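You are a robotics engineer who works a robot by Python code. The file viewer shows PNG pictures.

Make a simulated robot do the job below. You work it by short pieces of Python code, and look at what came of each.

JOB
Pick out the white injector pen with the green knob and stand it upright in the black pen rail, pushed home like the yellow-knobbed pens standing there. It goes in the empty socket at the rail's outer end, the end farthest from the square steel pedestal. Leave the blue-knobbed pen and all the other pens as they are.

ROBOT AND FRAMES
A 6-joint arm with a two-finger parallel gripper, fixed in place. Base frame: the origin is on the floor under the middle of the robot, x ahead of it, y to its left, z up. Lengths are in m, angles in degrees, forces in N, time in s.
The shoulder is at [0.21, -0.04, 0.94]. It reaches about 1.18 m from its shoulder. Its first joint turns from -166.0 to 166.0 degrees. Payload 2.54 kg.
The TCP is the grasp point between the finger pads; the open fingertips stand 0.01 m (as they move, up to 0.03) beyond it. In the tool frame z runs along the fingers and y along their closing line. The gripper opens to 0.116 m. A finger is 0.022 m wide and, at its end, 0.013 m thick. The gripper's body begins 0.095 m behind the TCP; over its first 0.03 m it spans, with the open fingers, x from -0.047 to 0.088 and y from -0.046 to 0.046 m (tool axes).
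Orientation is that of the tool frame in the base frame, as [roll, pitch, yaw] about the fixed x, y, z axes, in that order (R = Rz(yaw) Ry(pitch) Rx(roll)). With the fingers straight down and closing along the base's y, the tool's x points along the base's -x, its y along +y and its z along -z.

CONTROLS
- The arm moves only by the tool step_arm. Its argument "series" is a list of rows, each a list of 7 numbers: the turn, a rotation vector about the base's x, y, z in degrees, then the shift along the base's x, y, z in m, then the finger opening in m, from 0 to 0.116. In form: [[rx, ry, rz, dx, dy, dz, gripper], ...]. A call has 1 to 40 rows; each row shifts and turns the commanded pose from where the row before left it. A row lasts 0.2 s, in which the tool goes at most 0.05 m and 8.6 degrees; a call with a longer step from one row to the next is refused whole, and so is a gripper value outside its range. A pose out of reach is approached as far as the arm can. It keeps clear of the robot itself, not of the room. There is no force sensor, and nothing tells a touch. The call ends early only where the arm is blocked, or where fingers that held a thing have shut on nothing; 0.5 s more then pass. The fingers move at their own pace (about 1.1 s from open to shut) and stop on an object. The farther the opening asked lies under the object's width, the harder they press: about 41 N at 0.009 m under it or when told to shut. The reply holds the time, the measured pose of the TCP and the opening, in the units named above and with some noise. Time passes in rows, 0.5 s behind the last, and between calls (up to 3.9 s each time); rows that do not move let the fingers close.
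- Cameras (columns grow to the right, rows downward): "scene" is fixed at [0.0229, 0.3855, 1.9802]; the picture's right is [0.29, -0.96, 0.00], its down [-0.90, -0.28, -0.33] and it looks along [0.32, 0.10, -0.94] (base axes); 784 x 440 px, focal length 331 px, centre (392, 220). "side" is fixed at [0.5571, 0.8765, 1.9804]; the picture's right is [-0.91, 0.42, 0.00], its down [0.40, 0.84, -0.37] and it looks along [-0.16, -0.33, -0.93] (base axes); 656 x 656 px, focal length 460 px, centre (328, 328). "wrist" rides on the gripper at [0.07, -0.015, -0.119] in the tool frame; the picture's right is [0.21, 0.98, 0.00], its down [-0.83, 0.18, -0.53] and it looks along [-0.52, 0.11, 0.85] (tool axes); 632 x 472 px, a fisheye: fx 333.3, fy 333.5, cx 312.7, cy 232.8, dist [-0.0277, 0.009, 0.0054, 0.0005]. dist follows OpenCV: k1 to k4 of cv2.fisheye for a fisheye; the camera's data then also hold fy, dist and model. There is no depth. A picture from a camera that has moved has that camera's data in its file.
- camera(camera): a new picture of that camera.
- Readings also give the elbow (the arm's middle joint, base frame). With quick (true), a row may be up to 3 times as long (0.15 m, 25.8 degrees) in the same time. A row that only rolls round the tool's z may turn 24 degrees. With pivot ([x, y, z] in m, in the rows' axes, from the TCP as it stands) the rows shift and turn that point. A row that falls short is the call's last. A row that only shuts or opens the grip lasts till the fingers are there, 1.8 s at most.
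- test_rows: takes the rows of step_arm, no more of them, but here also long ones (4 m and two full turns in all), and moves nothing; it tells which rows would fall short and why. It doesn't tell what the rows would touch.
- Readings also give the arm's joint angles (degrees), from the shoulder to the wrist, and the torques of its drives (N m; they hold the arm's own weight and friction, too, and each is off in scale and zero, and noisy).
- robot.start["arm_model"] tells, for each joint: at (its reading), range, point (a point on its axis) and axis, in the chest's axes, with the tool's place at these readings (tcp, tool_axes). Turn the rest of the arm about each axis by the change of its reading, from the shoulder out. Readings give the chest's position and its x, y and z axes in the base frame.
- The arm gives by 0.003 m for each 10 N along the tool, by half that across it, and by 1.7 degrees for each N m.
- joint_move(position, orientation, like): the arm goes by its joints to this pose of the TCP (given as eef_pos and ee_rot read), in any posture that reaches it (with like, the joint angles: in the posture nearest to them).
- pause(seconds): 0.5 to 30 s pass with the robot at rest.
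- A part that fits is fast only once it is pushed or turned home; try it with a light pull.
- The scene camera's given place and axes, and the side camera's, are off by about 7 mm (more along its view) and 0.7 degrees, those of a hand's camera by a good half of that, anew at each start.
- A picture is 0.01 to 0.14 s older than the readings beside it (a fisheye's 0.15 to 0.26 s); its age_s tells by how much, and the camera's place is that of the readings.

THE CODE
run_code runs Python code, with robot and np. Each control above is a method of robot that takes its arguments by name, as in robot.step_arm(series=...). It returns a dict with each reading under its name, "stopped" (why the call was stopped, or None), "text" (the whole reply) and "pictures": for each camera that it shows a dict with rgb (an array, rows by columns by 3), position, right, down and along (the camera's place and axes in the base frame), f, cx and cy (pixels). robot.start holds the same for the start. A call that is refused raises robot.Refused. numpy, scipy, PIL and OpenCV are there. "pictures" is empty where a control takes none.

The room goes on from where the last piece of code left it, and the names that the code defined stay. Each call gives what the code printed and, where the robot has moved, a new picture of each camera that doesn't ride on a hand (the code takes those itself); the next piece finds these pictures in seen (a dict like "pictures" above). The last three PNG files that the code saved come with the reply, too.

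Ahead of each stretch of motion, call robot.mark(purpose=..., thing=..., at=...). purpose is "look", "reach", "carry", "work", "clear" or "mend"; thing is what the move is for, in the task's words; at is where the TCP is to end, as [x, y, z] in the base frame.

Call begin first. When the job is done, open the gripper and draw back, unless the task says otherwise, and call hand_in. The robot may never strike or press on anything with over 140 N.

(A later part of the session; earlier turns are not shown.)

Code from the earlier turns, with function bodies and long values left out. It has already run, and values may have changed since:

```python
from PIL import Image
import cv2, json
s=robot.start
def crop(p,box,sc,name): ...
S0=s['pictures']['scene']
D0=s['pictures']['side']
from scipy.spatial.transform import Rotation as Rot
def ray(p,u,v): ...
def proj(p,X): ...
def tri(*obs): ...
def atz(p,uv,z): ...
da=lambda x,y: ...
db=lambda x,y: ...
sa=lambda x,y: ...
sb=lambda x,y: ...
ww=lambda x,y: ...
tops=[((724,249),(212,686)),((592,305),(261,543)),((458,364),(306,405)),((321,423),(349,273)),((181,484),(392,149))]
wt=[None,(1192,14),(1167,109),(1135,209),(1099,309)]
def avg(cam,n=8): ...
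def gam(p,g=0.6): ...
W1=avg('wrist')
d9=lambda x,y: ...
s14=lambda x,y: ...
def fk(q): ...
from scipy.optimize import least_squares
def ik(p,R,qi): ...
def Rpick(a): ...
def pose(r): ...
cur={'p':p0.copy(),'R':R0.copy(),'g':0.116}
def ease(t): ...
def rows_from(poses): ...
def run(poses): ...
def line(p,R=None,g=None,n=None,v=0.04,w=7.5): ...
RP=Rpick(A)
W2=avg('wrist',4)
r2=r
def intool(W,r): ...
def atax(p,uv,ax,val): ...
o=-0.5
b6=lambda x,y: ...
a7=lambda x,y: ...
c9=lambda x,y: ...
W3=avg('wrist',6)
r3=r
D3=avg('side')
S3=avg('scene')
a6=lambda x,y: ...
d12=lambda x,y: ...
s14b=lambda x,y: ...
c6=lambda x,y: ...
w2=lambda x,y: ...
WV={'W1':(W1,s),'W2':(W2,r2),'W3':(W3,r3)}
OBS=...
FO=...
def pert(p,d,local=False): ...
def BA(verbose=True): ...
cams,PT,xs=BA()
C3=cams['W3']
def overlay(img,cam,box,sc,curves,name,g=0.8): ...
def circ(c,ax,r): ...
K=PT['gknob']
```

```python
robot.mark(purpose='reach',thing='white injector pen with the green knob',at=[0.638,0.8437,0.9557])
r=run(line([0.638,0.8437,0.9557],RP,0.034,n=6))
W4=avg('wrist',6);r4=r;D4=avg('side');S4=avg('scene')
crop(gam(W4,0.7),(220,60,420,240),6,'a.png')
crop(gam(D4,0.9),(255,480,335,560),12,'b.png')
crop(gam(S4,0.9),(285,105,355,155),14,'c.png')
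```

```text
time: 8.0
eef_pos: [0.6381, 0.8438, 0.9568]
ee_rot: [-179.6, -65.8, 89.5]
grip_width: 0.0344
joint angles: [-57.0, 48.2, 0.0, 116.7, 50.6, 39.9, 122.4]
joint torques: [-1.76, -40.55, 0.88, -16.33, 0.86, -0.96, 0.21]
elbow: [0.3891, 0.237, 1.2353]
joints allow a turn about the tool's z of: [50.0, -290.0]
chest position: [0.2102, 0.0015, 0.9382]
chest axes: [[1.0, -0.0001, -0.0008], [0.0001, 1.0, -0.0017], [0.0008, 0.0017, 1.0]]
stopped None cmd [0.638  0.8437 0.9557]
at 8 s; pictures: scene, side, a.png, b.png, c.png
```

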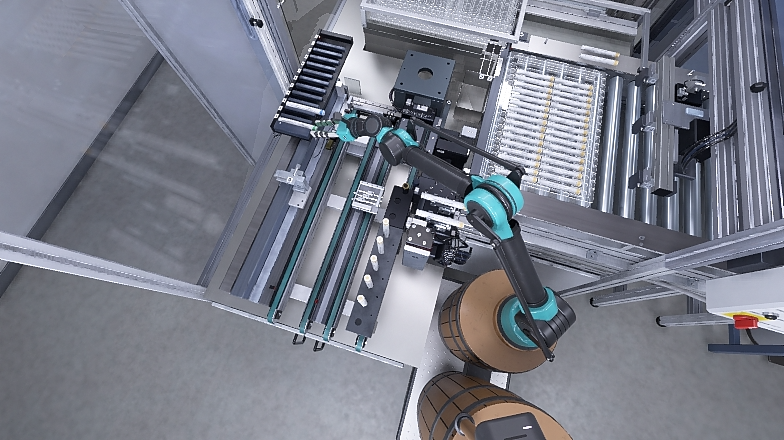

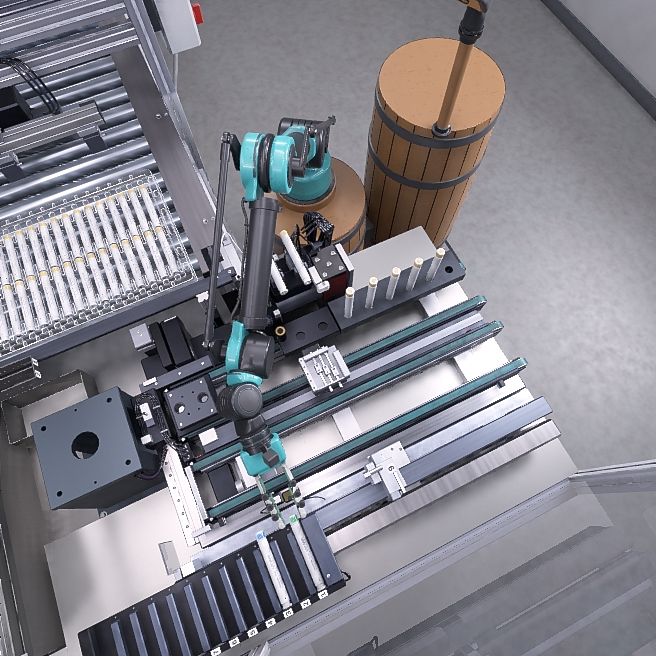

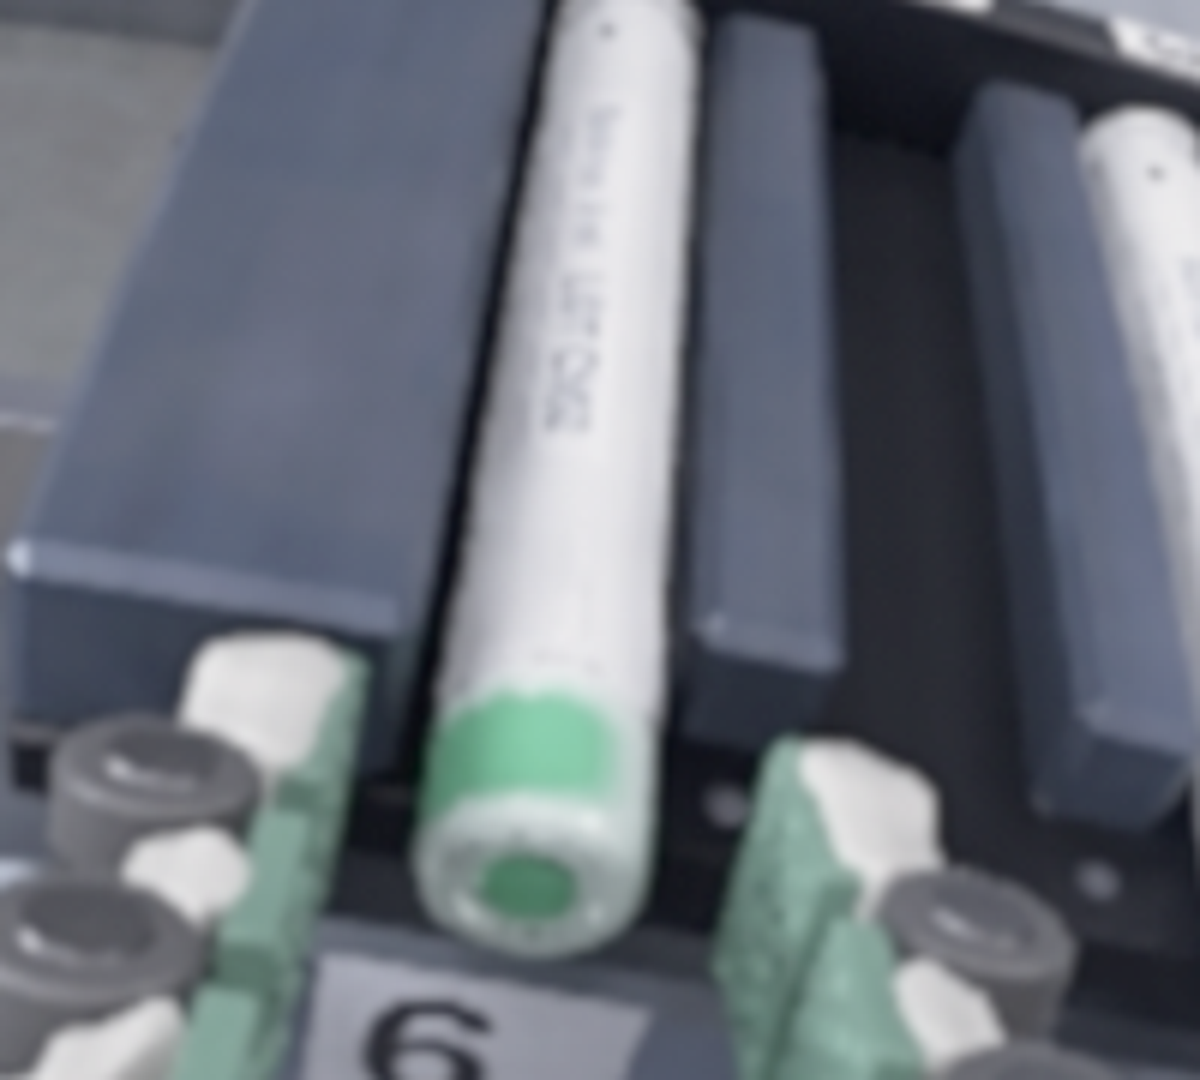

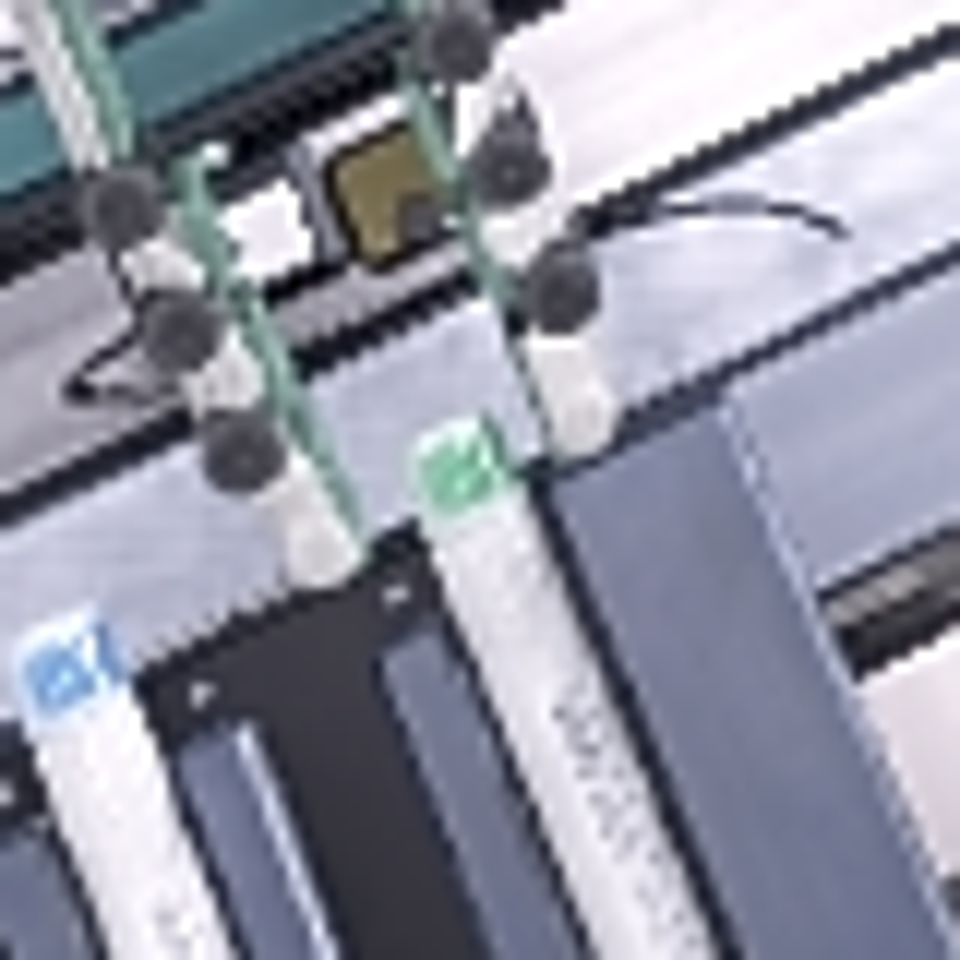

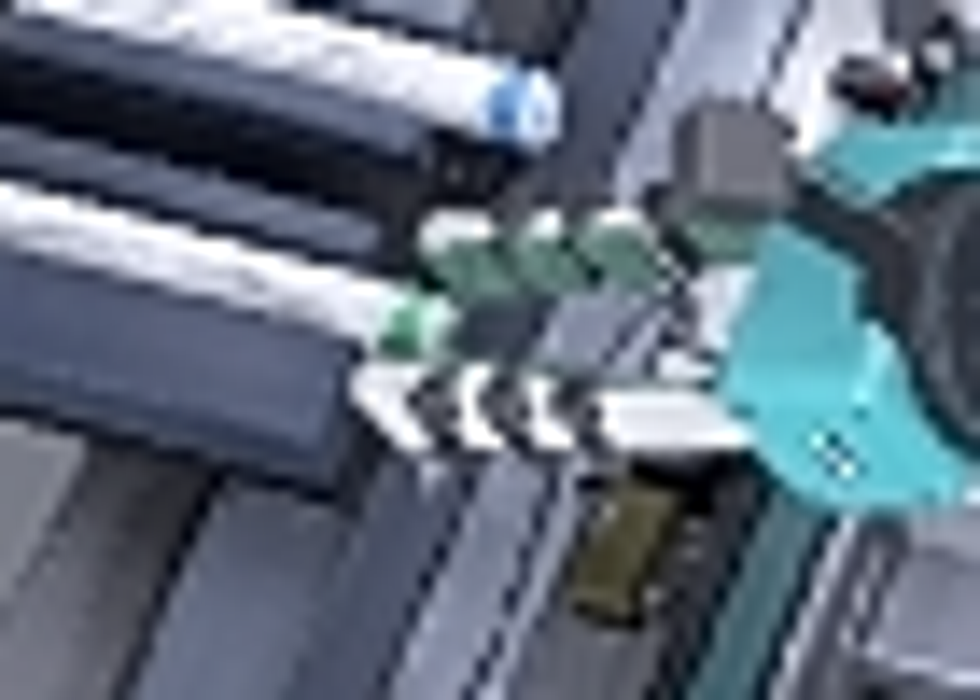

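```python
WV['W4']=(W4,r4)
OBS['gknob'].append(('W4',a6(528,887)));OBS['ps1'].append(('W4',a6(726,806)));OBS['ps2'].append(('W4',a6(1097,880)));OBS['blk2'].append(('W4',a6(20,556)))
OBS['dot']=[('W4',a6(607,30)),('W3',c6(325,226)),('D',d9(672,716))]
OBS['bdot']=[('W4',a6(1156,172)),('W3',c6(782,341)),('D',d9(364,885)),('W2',a7(815,281))]
d12b=lambda x,y:(255+x/12,480+y/12)
FO+=[('W4','tip',-1,'D',d12b(553,465)),('W4','tip',1,'D',d12b(368,552)),('W4','kn',-1,'D',d12b(560,290)),('W4','kn',1,'D',d12b(240,452)),('W4','tip',1,'S',(285+422/14,105+258/14))]
cams,PT,xs=BA()
p,R=pose(r4);print('knob end in tool',R.T@(PT['gknob']-p))
```

```text
cost 52.474462180186215 266
[[ 0.0024  0.0046  0.0021  0.0063 -0.0014  0.0033]
 [ 0.005  -0.0019 -0.0015 -0.011  -0.0071  0.0049]
 [ 0.0004  0.0006 -0.0053 -0.0018  0.0015  0.0052]
 [-0.0005  0.0002 -0.     -0.0023  0.0021  0.0008]
 [ 0.     -0.      0.0001  0.0003  0.0004  0.0003]
 [ 0.0001  0.0002 -0.002  -0.0047 -0.     -0.0003]
 [-0.0006 -0.0015  0.0002  0.0024  0.0002  0.0003]
 [ 0.0005  0.0003  0.0001 -0.0004  0.0002 -0.0001]]
gknob [0.6378 0.8608 0.9447] [0.0005 0.0013 0.0015] [('W2', 0.2), ('W3', 0.4), ('D', 0.2), ('S', 0.4), ('W1', 0.2), ('W4', 0.3)]
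bknob [0.7109 0.8606 0.9456] [0.0008 0.0013 0.0014] [('W2', 0.7), ('W3', 0.1), ('D', 0.2), ('S', 0.3)]
screw [0.6152 0.9937 0.9574] [0.0008 0.0015 0.0016] [('W2', 0.6), ('W3', 0.3), ('D', 0.1), ('S', 0.1)]
ps1 [0.6565 0.8816 0.9357] [0.0006 0.0014 0.0015] [('W2', 0.3), ('W3', 0.3), ('D', 0.1), ('W4', 0.5)]
ps2 [0.6936 0.8822 0.9353] [0.0007 0.0014 0.0015] [('W2', 0.1), ('W3', 0.5), ('D', 0.1), ('S', 0.3), ('W4', 0.6)]
lab1 [0.6383 1.0178 0.96  ] [0.0008 0.0016 0.0015] [('W2', 0.3), ('W3', 0.2), ('D', 0.1), ('S', 0.1), ('W1', 0.1)]
lab2 [0.6754 1.018  0.9598] [0.0008 0.0016 0.0015] [('W2', 0.2), ('W3', 0.2), ('D', 0.1), ('S', 0.0), ('W1', 0.1)]
lab3 [0.7126 1.0185 0.9596] [0.0009 0.0016 0.0015] [('W2', 0.1), ('W3', 0.3), ('D', 0.2), ('S', 0.1), ('W1', 0.1)]
blk2 [0.5914 0.8783 0.9547] [0.0006 0.0013 0.0014] [('W2', 0.3), ('W3', 1.3), ('D', 0.1), ('W4', 0.7)]
led [0.663  0.799  0.8907] [0.0008 0.0013 0.0024] [('W2', 1.6), ('W3', 0.5), ('D', 0.1), ('S', 0.3)]
hole [0.0381 0.4965 0.9305] [0.0017 0.0019 0.0037] [('D', 0.1), ('S', 0.1)]
fx1 [0.7835 0.5338 0.9082] [0.0015 0.0012 0.0022] [('W1', 0.4), ('D', 0.4), ('S', 0.3)]
m1 [0.3084 0.3708 1.0196] [0.0011 0.0011 0.0023] [('W1', 0.2), ('D', 0.1), ('S', 0.2)]
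m2 [0.3295 0.3929 1.0189] [0.0011 0.0011 0.0022] [('W1', 0.1), ('D', 0.1), ('S', 0.3)]
m3 [0.308  0.4152 1.0196] [0.0011 0.0012 0.0022] [('W1', 0.4), ('D', 0.4), ('S', 0.2)]
top0 [0.096  0.4966 1.0632] [0.0014 0.0017 0.0029] [('D', 0.2), ('S', 0.2)]
top1 [0.1539 0.4961 1.0626] [0.0011 0.0015 0.0021] [('D', 0.4), ('S', 0.1), ('W1', 0.4)]
top2 [0.211  0.496  1.0626] [0.001  0.0014 0.002 ] [('D', 0.2), ('S', 0.3), ('W1', 0.1)]
top3 [0.2689 0.4959 1.0626] [0.001  0.0013 0.0019] [('D', 0.3), ('S', 0.3), ('W1', 0.2)]
top4 [0.3266 0.4961 1.0635] [0.0009 0.0012 0.0018] [('D', 0.1), ('S', 0.2), ('W1', 0.1)]
dot [0.6341 0.9925 0.9533] [0.0008 0.0016 0.0015] [('W4', 0.4), ('W3', 0.6), ('D', 0.0)]
bdot [0.7085 0.9936 0.9529] [0.0008 0.0016 0.0014] [('W4', 0.3), ('W3', 0.5), ('D', 0.0), ('W2', 0.1)]
knob end in tool [-0.0041 -0.0003  0.0205]
at 8 s; pictures: none, as the robot has not moved
```

```python
robot.mark(purpose='reach',thing='white injector pen with the green knob',at=[0.638,0.8443,0.952])
ps=line([0.6378,0.8443,0.9520],RP,0.034,n=2)
ps+=[(ps[-1][0],RP,0.0)]
r=run(ps)
W5=avg('wrist',6);r5=r
crop(gam(W5,0.7),(220,40,420,240),5,'a.png')
```

```text
time: 9.3
eef_pos: [0.6372, 0.8432, 0.9524]
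ee_rot: [-179.4, -65.9, 89.7]
grip_width: 0.0185
joint angles: [-57.0, 48.5, 0.0, 117.1, 50.9, 40.2, 122.1]
joint torques: [-0.97, -39.1, 1.24, -17.26, 0.56, -1.62, 0.31]
elbow: [0.3891, 0.2402, 1.237]
joints allow a turn about the tool's z of: [50.0, -290.0]
chest position: [0.21, 0.0014, 0.9383]
chest axes: [[1.0, 0.0, -0.0007], [0.0, 1.0, -0.0015], [0.0007, 0.0015, 1.0]]
stopped None cmd [0.6378 0.8443 0.952 ]
at 9 s; pictures: scene, side, a.png
```

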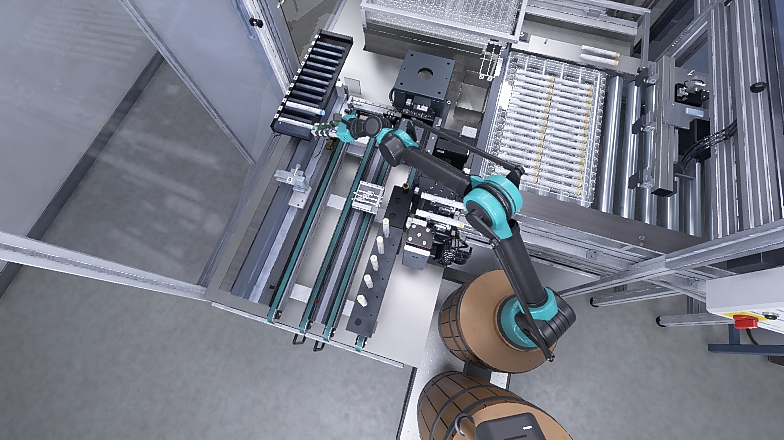

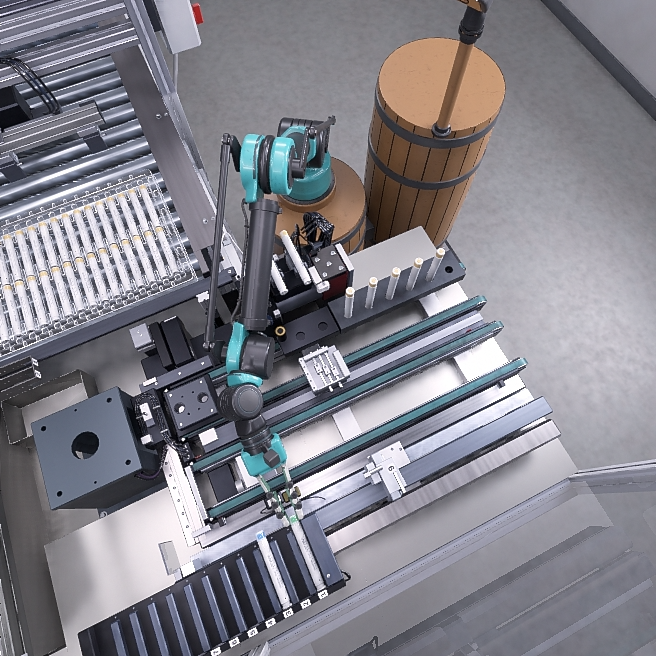

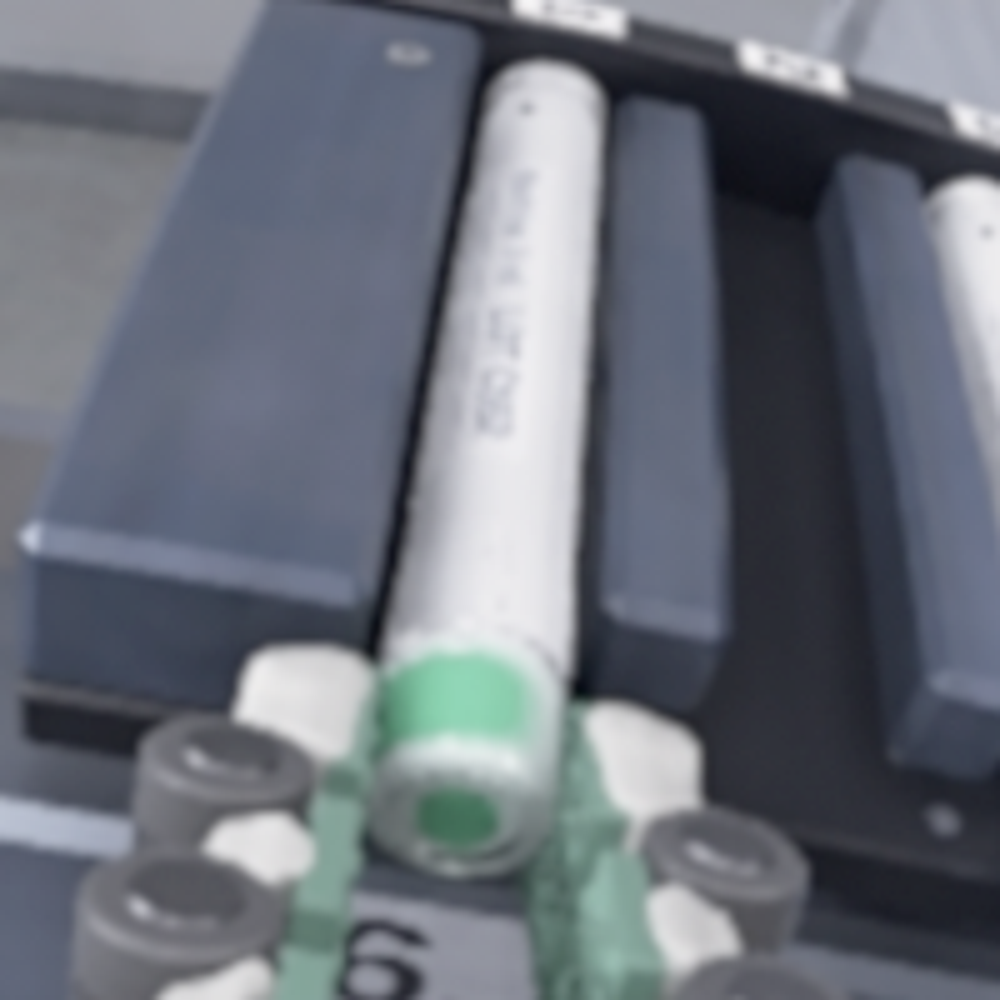

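```python
robot.mark(purpose='carry',thing='white injector pen with the green knob',at=[0.638,0.830,0.997])
r=run(line([0.6378,0.830,0.997],RP,0.0,n=6))
W6=avg('wrist',6);r6=r
crop(gam(W6,0.7),(220,40,420,240),5,'a.png')
D6=avg('side');S6=avg('scene')
crop(gam(D6,0.9),(255,490,355,600),9,'b.png')
crop(gam(S6,0.9),(265,90,345,150),12,'c.png')
```

```text
time: 10.9
eef_pos: [0.6378, 0.8307, 0.9969]
ee_rot: [-179.4, -65.8, 89.4]
grip_width: 0.0185
joint angles: [-56.5, 44.4, 0.0, 113.6, 51.0, 40.4, 121.9]
joint torques: [-1.63, -39.93, 0.69, -16.96, 0.7, -0.99, 0.28]
elbow: [0.3793, 0.2207, 1.2566]
joints allow a turn about the tool's z of: [50.0, -290.0]
chest position: [0.2102, 0.0017, 0.9382]
chest axes: [[1.0, 0.0, -0.0008], [0.0, 1.0, -0.0018], [0.0008, 0.0018, 1.0]]
stopped None cmd [0.6378 0.83   0.997 ]
at 11 s; pictures: scene, side, a.png, b.png, c.png
```

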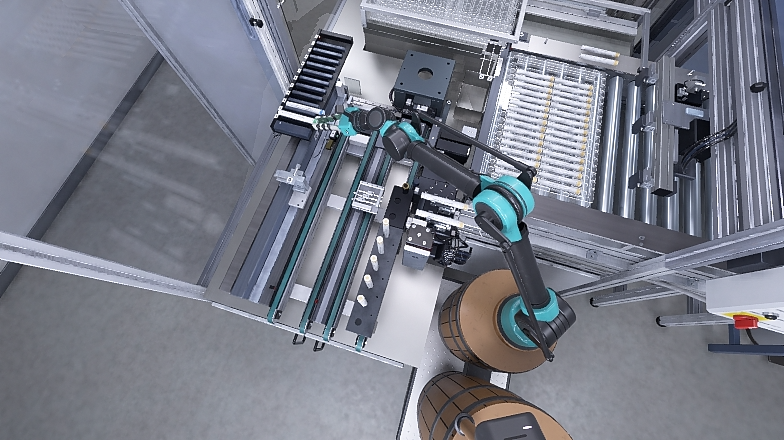

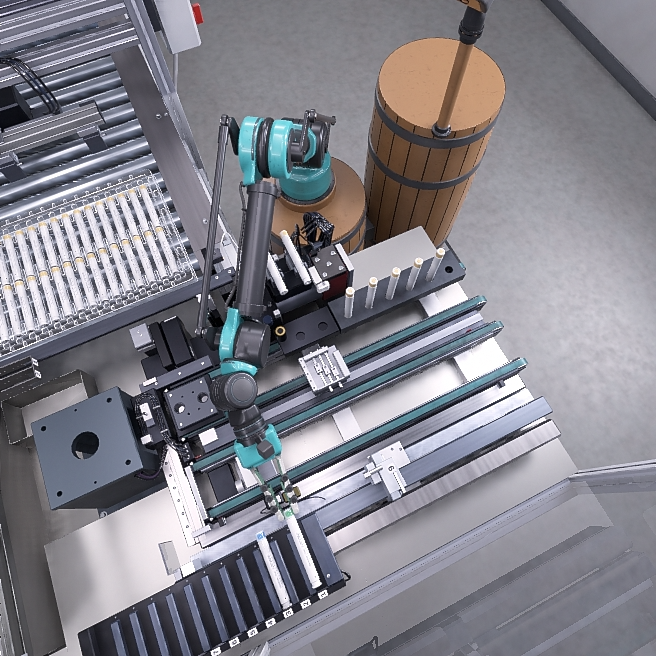

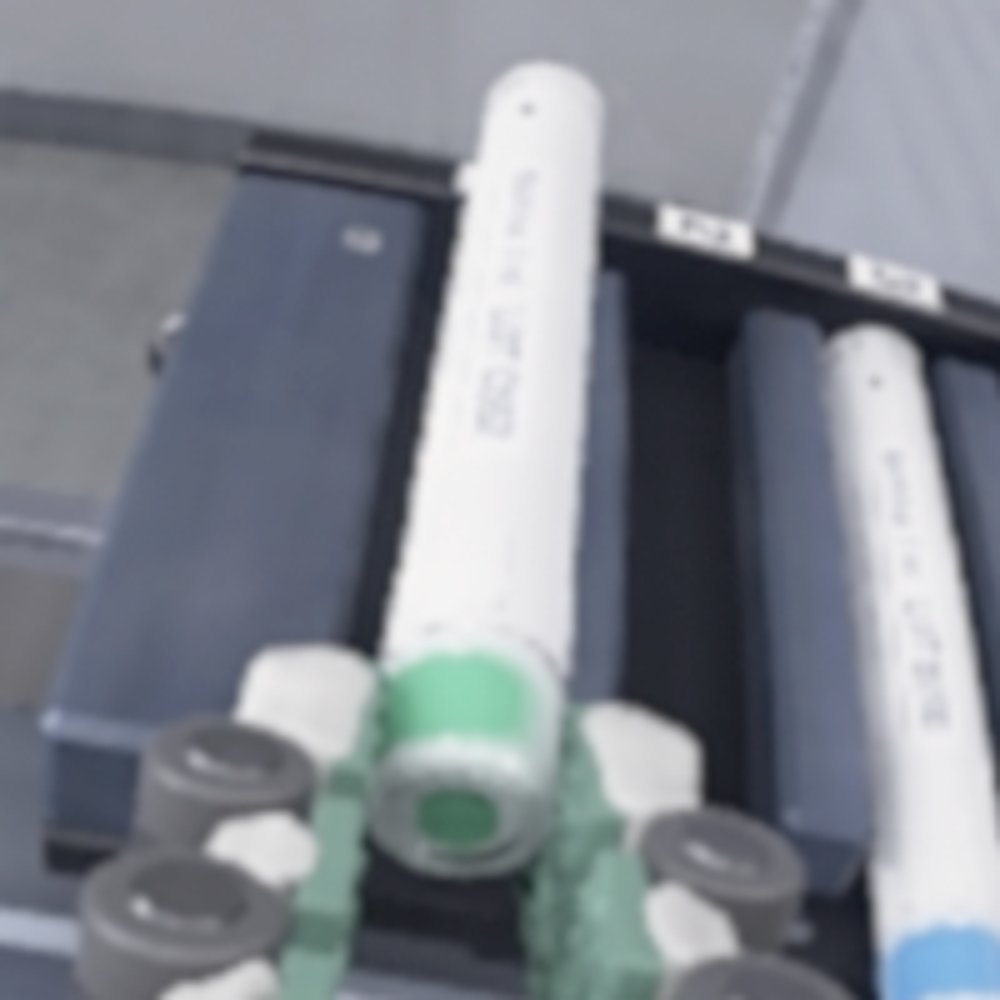

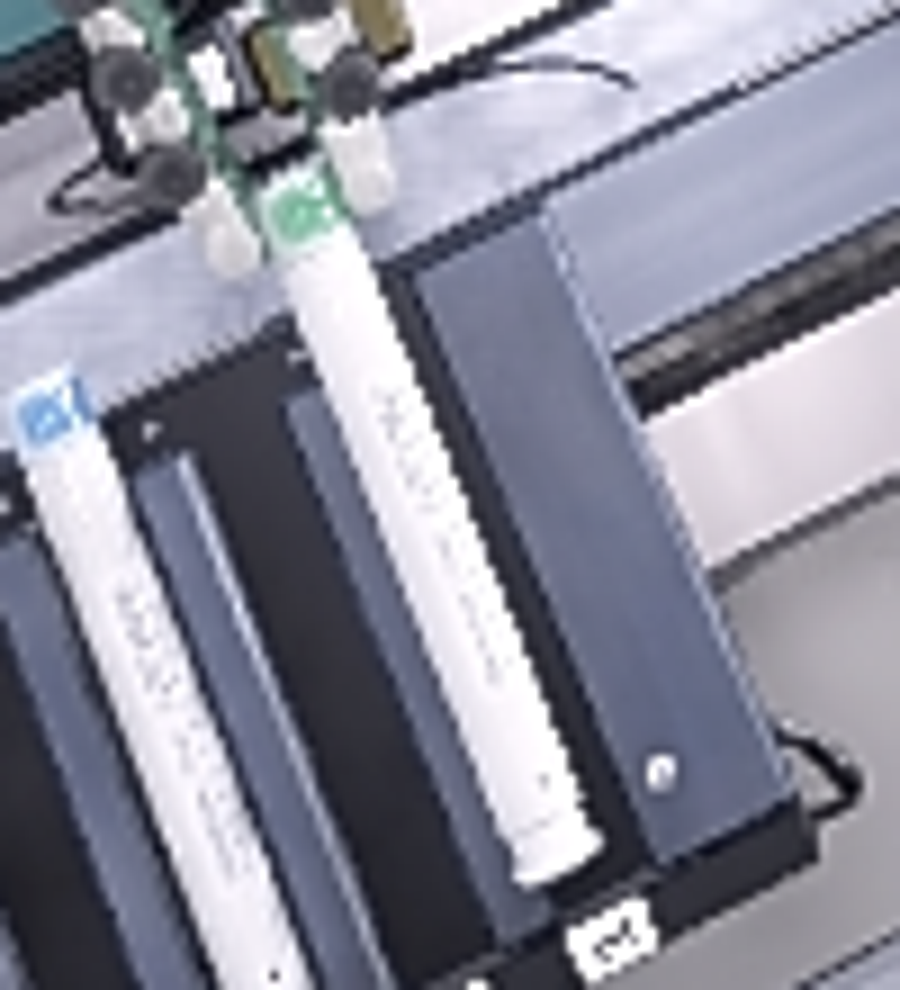

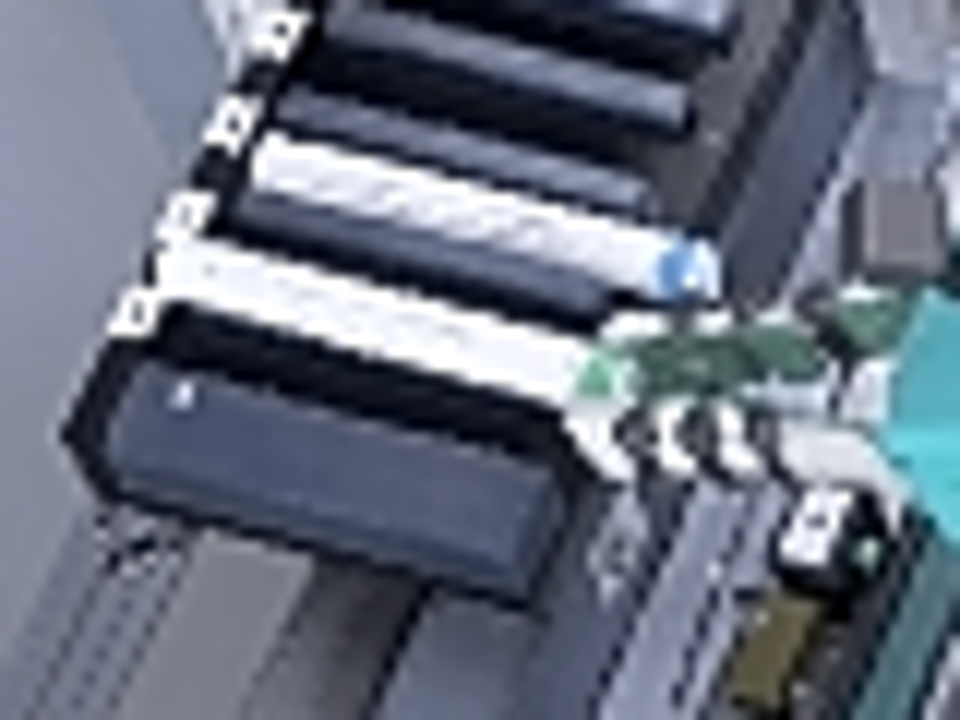

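```python
print('pole base',tri((cams['D'],(441,131)),(cams['S'],(463,425))))
print('tip',atz(cams['D'],(255+558/9,490+866/9),0.9895),'knob',atz(cams['D'],(255+282/9,490+172/9),0.9895))
p5,R5=pose(r5)
Kt=R5.T@(PT['gknob']-p5); Kt[1]=0; dt=R5.T@np.array([0,1.,0]); print(Kt,dt)
dt[1]=0;dt/=np.linalg.norm(dt);LP=0.151
def Rplace(phi,d):
    # tool orientation that makes d point down, tool y horizontal
    y=np.array([0,1.,0]);y=y-d*(y@d);y/=np.linalg.norm(y);Bt=np.array([np.cross(y,d),y,d]).T
    yb=np.array([np.cos(np.radians(phi)),np.sin(np.radians(phi)),0]);zb=np.array([0,0,-1.]);Bb=np.array([np.cross(yb,zb),yb,zb]).T
    return Bb@Bt.T
RL=Rplace(90,dt);H=np.array([0.0381,0.4965,0.9305])
pend=H+[0,0,0.05]-RL@(Kt+LP*dt);print(pend)
from scipy.special import comb
def bez(cp,t):
    n=len(cp)-1;return sum(comb(n,i)*t**i*(1-t)**(n-i)*np.array(c) for i,c in enumerate(cp))
cp=[cur['p'],[0.60,0.76,1.16],[0.30,0.70,1.22],[0.02,0.66,1.20],pend]
rv=Rot.from_matrix(RL@cur['R'].T).as_rotvec();N=28
carry=[(bez(cp,ease(i/N)),Rot.from_rotvec(rv*ease(i/N)).as_matrix()@cur['R'],0.0) for i in range(1,N+1)]
rows=rows_from(carry)
for (p,R,g),row in zip(carry,rows): print(p,'tip',p+R@(Kt+LP*dt),'wrist',p-0.245*R[:,2],round(np.linalg.norm(row[:3]),1),round(np.linalg.norm(row[3:6]),3))
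print(robot.test_rows(series=rows+[[0,0,0,0,0,-0.08,0]])['text'])
```

```text
pole base (array([-0.1228,  0.1508,  1.0072]), [0.0018, 0.0018])
tip [0.6406 0.9965 0.9895] knob [0.6391 0.8462 0.9895]
[0.0002 0.     0.0192] [0.4083 0.0043 0.9128]
[0.0304 0.4965 1.1491]
[0.6372 0.829  0.9994] tip [0.6365 0.9975 0.9913] wrist [0.6378 0.6056 1.1001] 0.4 0.003
[0.6353 0.8259 1.0064] tip [0.6325 0.9944 0.996 ] wrist [0.6374 0.6039 1.11  ] 1.3 0.008
[0.6314 0.8211 1.0172] tip [0.6253 0.9892 1.0032] wrist [0.6359 0.6014 1.1255] 2.1 0.012
[0.6248 0.8147 1.0312] tip [0.6144 0.9821 1.0122] wrist [0.6323 0.5983 1.1459] 2.8 0.017
[0.6146 0.8068 1.0476] tip [0.5991 0.973  1.0223] wrist [0.6254 0.5949 1.1701] 3.5 0.021
[0.5999 0.7978 1.0655] tip [0.5789 0.962  1.0327] wrist [0.6141 0.5916 1.1971] 4.1 0.025
[0.5801 0.7878 1.0842] tip [0.5533 0.9492 1.0427] wrist [0.5973 0.5886 1.2258] 4.6 0.029
[0.5548 0.7769 1.1027] tip [0.5222 0.9345 1.0517] wrist [0.5745 0.5862 1.2552] 5.0 0.033
[0.5239 0.7654 1.1206] tip [0.486  0.9179 1.0591] wrist [0.5451 0.5845 1.2844] 5.4 0.037
[0.4879 0.7533 1.137 ] tip [0.4452 0.8996 1.0645] wrist [0.5094 0.5835 1.3123] 5.8 0.041
[0.4473 0.7408 1.1517] tip [0.4007 0.8796 1.0677] wrist [0.4677 0.5833 1.3382] 6.0 0.045
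[0.4031 0.7278 1.1641] tip [0.3537 0.858  1.0687] wrist [0.421  0.5835 1.3613] 6.2 0.048
[0.3566 0.7144 1.1741] tip [0.3057 0.8349 1.0675] wrist [0.3703 0.5841 1.3811] 6.4 0.049
[0.3093 0.7004 1.1816] tip [0.2581 0.8103 1.0642] wrist [0.3172 0.5845 1.3973] 6.4 0.05
[0.2625 0.6858 1.1866] tip [0.2125 0.7845 1.0591] wrist [0.2632 0.5843 1.4096] 6.4 0.049
[0.2177 0.6704 1.1892] tip [0.1703 0.7576 1.0526] wrist [0.21   0.5833 1.418 ] 6.4 0.047
[0.1763 0.6543 1.1895] tip [0.1326 0.7297 1.045 ] wrist [0.1592 0.5808 1.4226] 6.2 0.044
[0.1395 0.6373 1.188 ] tip [0.1005 0.7012 1.0368] wrist [0.1121 0.5768 1.4238] 6.0 0.041
[0.1079 0.6196 1.1849] tip [0.0746 0.6725 1.0282] wrist [0.07   0.5709 1.422 ] 5.8 0.036
[0.0822 0.6013 1.1807] tip [0.0549 0.6438 1.0196] wrist [0.0336 0.5632 1.4178] 5.4 0.032
[0.0623 0.5827 1.1757] tip [0.0414 0.6157 1.0115] wrist [0.0034 0.554  1.4117] 5.0 0.028
[0.048  0.5643 1.1702] tip [0.0334 0.5889 1.0039] wrist [-0.0206  0.5435  1.4045] 4.6 0.024
[0.0386 0.5467 1.1648] tip [0.03   0.5639 0.9972] wrist [-0.0388  0.5324  1.3968] 4.1 0.021
[0.0333 0.5305 1.1598] tip [0.03   0.5417 0.9914] wrist [-0.0519  0.5215  1.3893] 3.5 0.018
[0.0308 0.5167 1.1554] tip [0.0321 0.523  0.9868] wrist [-0.0606  0.5116  1.3827] 2.8 0.015
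[0.0302 0.5059 1.152 ] tip [0.0349 0.5087 0.9833] wrist [-0.0659  0.5036  1.3774] 2.1 0.011
[0.0303 0.4989 1.1499] tip [0.0372 0.4997 0.9812] wrist [-0.0688  0.4984  1.374 ] 1.3 0.007
[0.0304 0.4965 1.1491] tip [0.0381 0.4965 0.9805] wrist [-0.0696  0.4965  1.3727] 0.4 0.003
every row is in reach
at 11 s; pictures: scene, side
```

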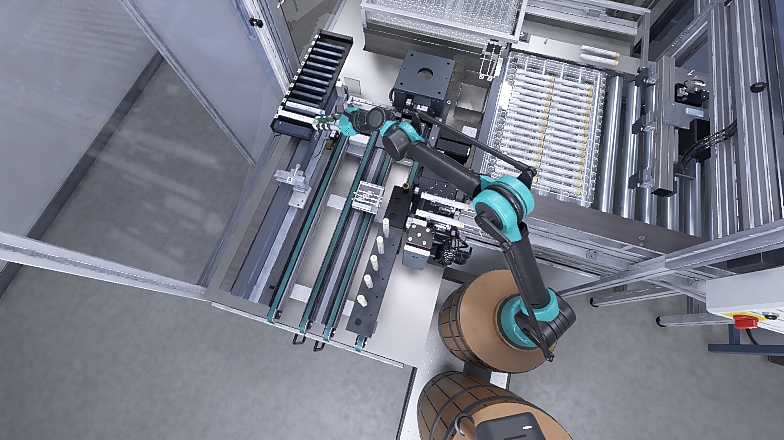

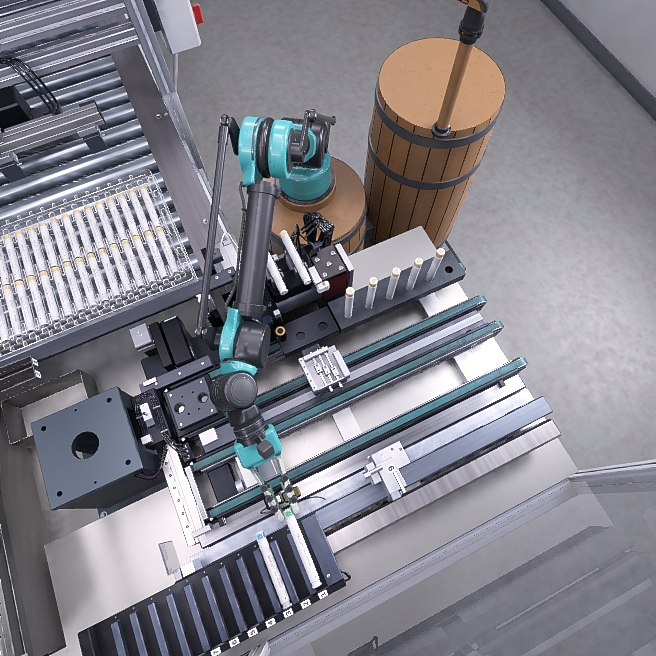

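```python
crop(gam(S6,0.7),(400,280,620,440),5,'a.png')
crop(gam(D6,0.7),(340,0,540,200),5,'b.png')
for z in (1.0,1.1,1.2,1.3,1.4,1.5,1.6):
    print(z,'S box corners',atz(cams['S'],(477,425),z),atz(cams['S'],(535,412),z),'pole in D',proj(cams['D'],[-0.1228,0.1508,z]),'in S',proj(cams['S'],[-0.1228,0.1508,z]),'box in D',proj(cams['D'],atz(cams['S'],(477,425),z)))
```

```text
1.0 S box corners [-0.1146  0.1161  1.    ] [-0.0422 -0.0216  1.    ] pole in D [441.0636 133.2457] in S [463.083  423.9974] box in D [432.09   125.3762]
1.1 S box corners [-0.1008  0.1434  1.1   ] [-0.0359  0.0197  1.1   ] pole in D [449.8295 103.3786] in S [471.8325 434.5203] box in D [440.7837 104.2387]
1.2 S box corners [-0.0871  0.1706  1.2   ] [-0.0295  0.0611  1.2   ] pole in D [460.1296  68.2846] in S [483.0724 448.0385] box in D [451.1958  78.9232]
1.3 S box corners [-0.0733  0.1978  1.3   ] [-0.0231  0.1024  1.3   ] pole in D [472.405   26.4602] in S [498.0425 466.043 ] box in D [463.8917  48.055 ]
1.4 S box corners [-0.0595  0.2251  1.4   ] [-0.0167  0.1437  1.4   ] pole in D [487.2843 -24.2362] in S [518.9692 491.2114] box in D [479.7153   9.5824]
1.5 S box corners [-0.0457  0.2523  1.5   ] [-0.0103  0.1851  1.5   ] pole in D [505.6944 -86.9625] in S [550.2904 528.8812] box in D [499.9846 -39.6996]
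1.6 S box corners [-0.0319  0.2795  1.6   ] [-0.004   0.2264  1.6   ] pole in D [ 529.0613 -166.5772] in S [602.3099 591.4448] box in D [ 526.8796 -105.0908]
at 11 s; pictures: a.png, b.png
```

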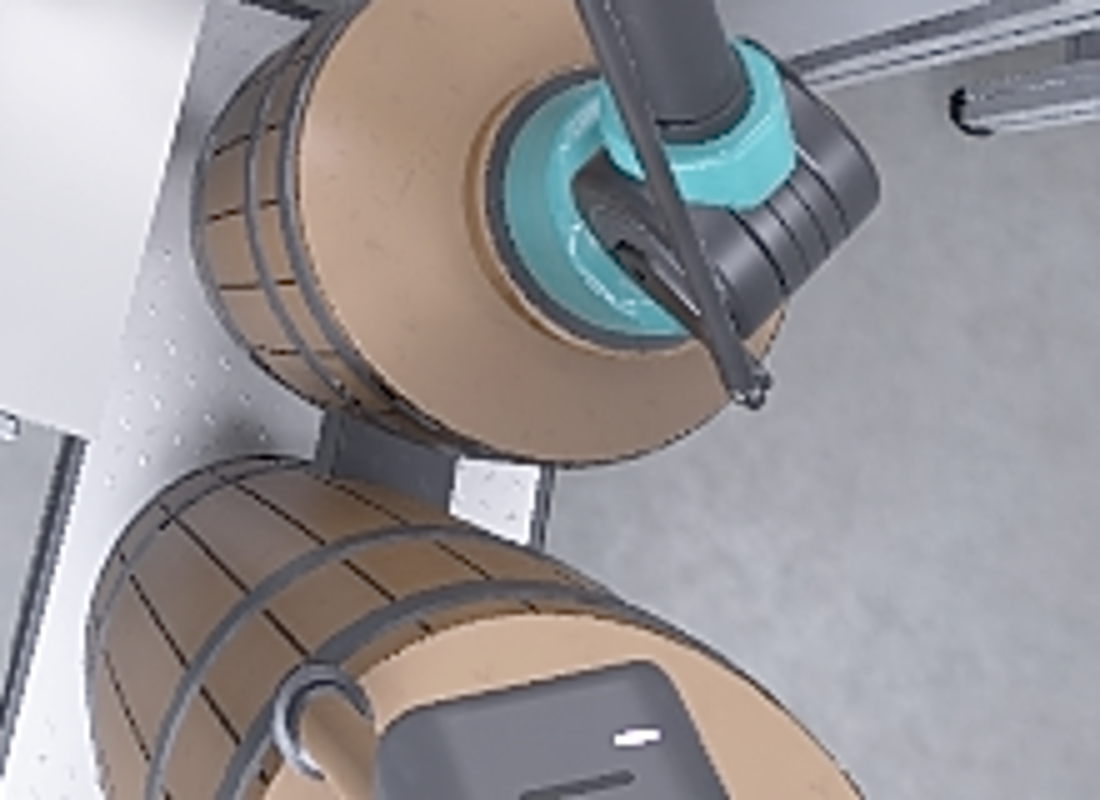

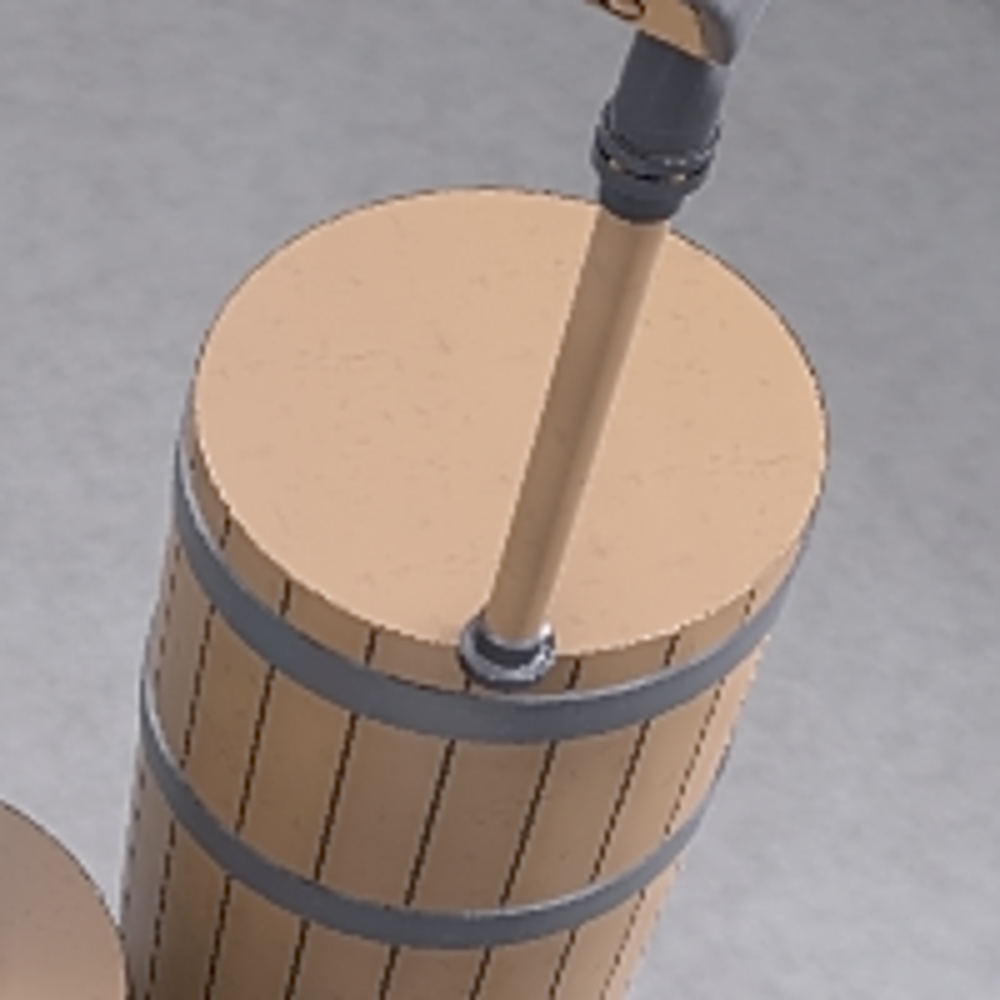

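```python
RL=Rplace(60,dt)
pend=H+[0,0,0.05]-RL@(Kt+LP*dt);print(pend)
cp=[cur['p'],[0.60,0.76,1.16],[0.30,0.70,1.22],[0.01,0.66,1.20],pend]
rv=Rot.from_matrix(RL@cur['R'].T).as_rotvec();N=30
carry=[(bez(cp,ease(i/N)),Rot.from_rotvec(rv*ease(i/N)).as_matrix()@cur['R'],0.0) for i in range(1,N+1)]
rows=rows_from(carry)
for (p,R,g),row in list(zip(carry,rows))[::2]: print(p,'tip',p+R@(Kt+LP*dt),'wrist',p-0.245*R[:,2],round(np.linalg.norm(row[:3]),1),round(np.linalg.norm(row[3:6]),3))
print(robot.test_rows(series=rows+[[0,0,0,0,0,-0.08,0]])['text'])
```

```text
[0.0314 0.5003 1.1491]
[0.6373 0.8291 0.9991] tip [0.6369 0.9977 0.9909] wrist [0.6376 0.6057 1.0998] 0.3 0.002
[0.6324 0.8222 1.0148] tip [0.6288 0.9904 1.0007] wrist [0.635  0.6025 1.1232] 1.6 0.011
[0.6184 0.8096 1.0419] tip [0.6093 0.9762 1.0167] wrist [0.6249 0.5976 1.1646] 2.7 0.018
[0.5899 0.7926 1.0754] tip [0.5739 0.9556 1.0346] wrist [0.6001 0.593  1.2172] 3.5 0.025
[0.5428 0.7724 1.11  ] tip [0.5198 0.9286 1.0503] wrist [0.5554 0.5904 1.2735] 4.2 0.033
[0.4767 0.7501 1.1411] tip [0.4479 0.8956 1.0606] wrist [0.489 0.591 1.327] 4.8 0.04
[0.3955 0.7262 1.1656] tip [0.363  0.8569 1.0639] wrist [0.4039 0.5946 1.3721] 5.1 0.045
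[0.3068 0.7006 1.1816] tip [0.2736 0.8129 1.0601] wrist [0.3071 0.5997 1.4049] 5.2 0.047
[0.2202 0.673  1.189 ] tip [0.1892 0.7644 1.0505] wrist [0.2088 0.6039 1.4237] 5.2 0.045
[0.145  0.6428 1.1886] tip [0.1191 0.7122 1.037 ] wrist [0.1191 0.6045 1.4292] 4.9 0.039
[0.088  0.6101 1.1825] tip [0.0692 0.6583 1.0218] wrist [0.0464 0.5996 1.4237] 4.5 0.031
[0.052  0.5762 1.1731] tip [0.0412 0.6054 1.0073] wrist [-0.005   0.5891  1.4111] 3.9 0.023
[0.0349 0.5439 1.1631] tip [0.0316 0.5576 0.9949] wrist [-0.0355  0.5748  1.3957] 3.1 0.018
[0.0305 0.5177 1.1547] tip [0.0333 0.5204 0.9859] wrist [-0.0499  0.5607  1.382 ] 2.2 0.013
[0.0312 0.5024 1.1498] tip [0.0374 0.4993 0.9811] wrist [-0.0547  0.5516  1.3739] 1.0 0.006
every row is in reach
at 11 s; pictures: scene, side
```

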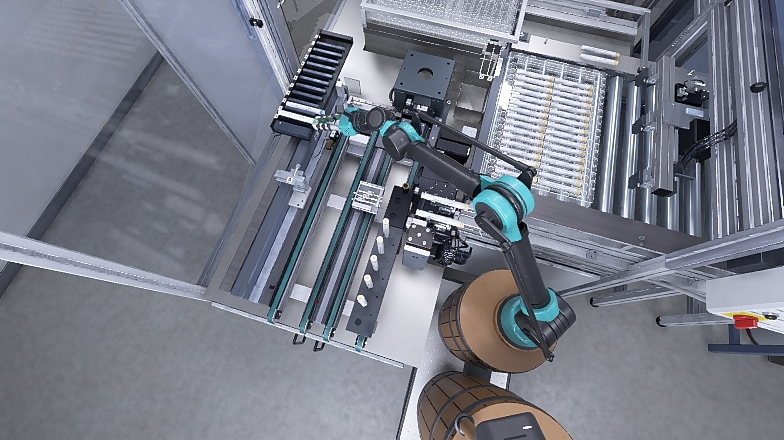

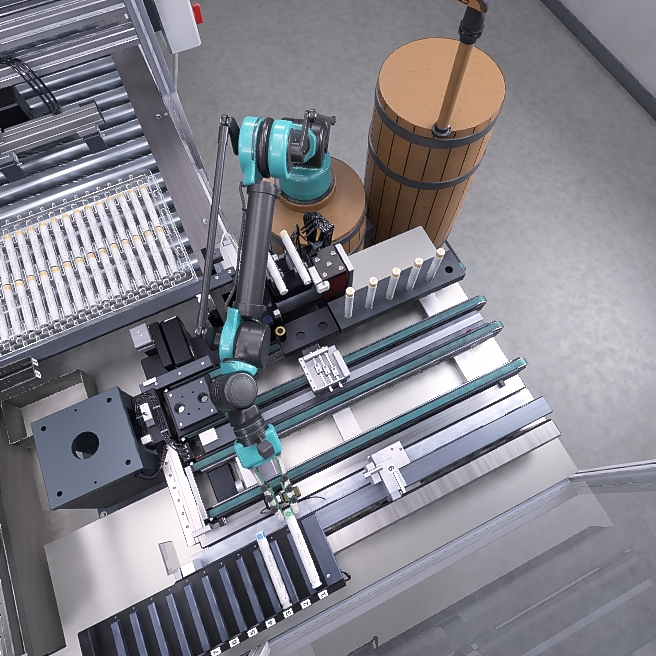

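```python
robot.mark(purpose='carry',thing='white injector pen with the green knob',at=[float(v) for v in pend])
r=run(carry)
W7=avg('wrist',8);r7=r;D7=avg('side');S7=avg('scene')
crop(W7,(0,0,632,472),2,'a.png')
crop(gam(W7,0.7),(220,0,420,240),4.5,'b.png')
crop(gam(D7,0.9),(390,150,530,300),7,'c.png')
```

```text
time: 17.3
eef_pos: [0.0311, 0.5009, 1.1509]
ee_rot: [-179.8, 24.0, 150.0]
grip_width: 0.0185
joint angles: [-114.2, 20.0, 0.0, 87.5, -14.5, 109.2, 141.8]
joint torques: [-1.78, -28.45, 0.82, -16.28, -0.48, 0.63, 0.25]
elbow: [0.1467, 0.1001, 1.3574]
joints allow a turn about the tool's z of: [30.0, -310.0]
chest position: [0.2096, 0.0013, 0.9383]
chest axes: [[1.0, 0.0, -0.0003], [0.0, 1.0, -0.0013], [0.0003, 0.0013, 1.0]]
stopped None cmd [0.0314 0.5003 1.1491]
at 17 s; pictures: scene, side, a.png, b.png, c.png
```

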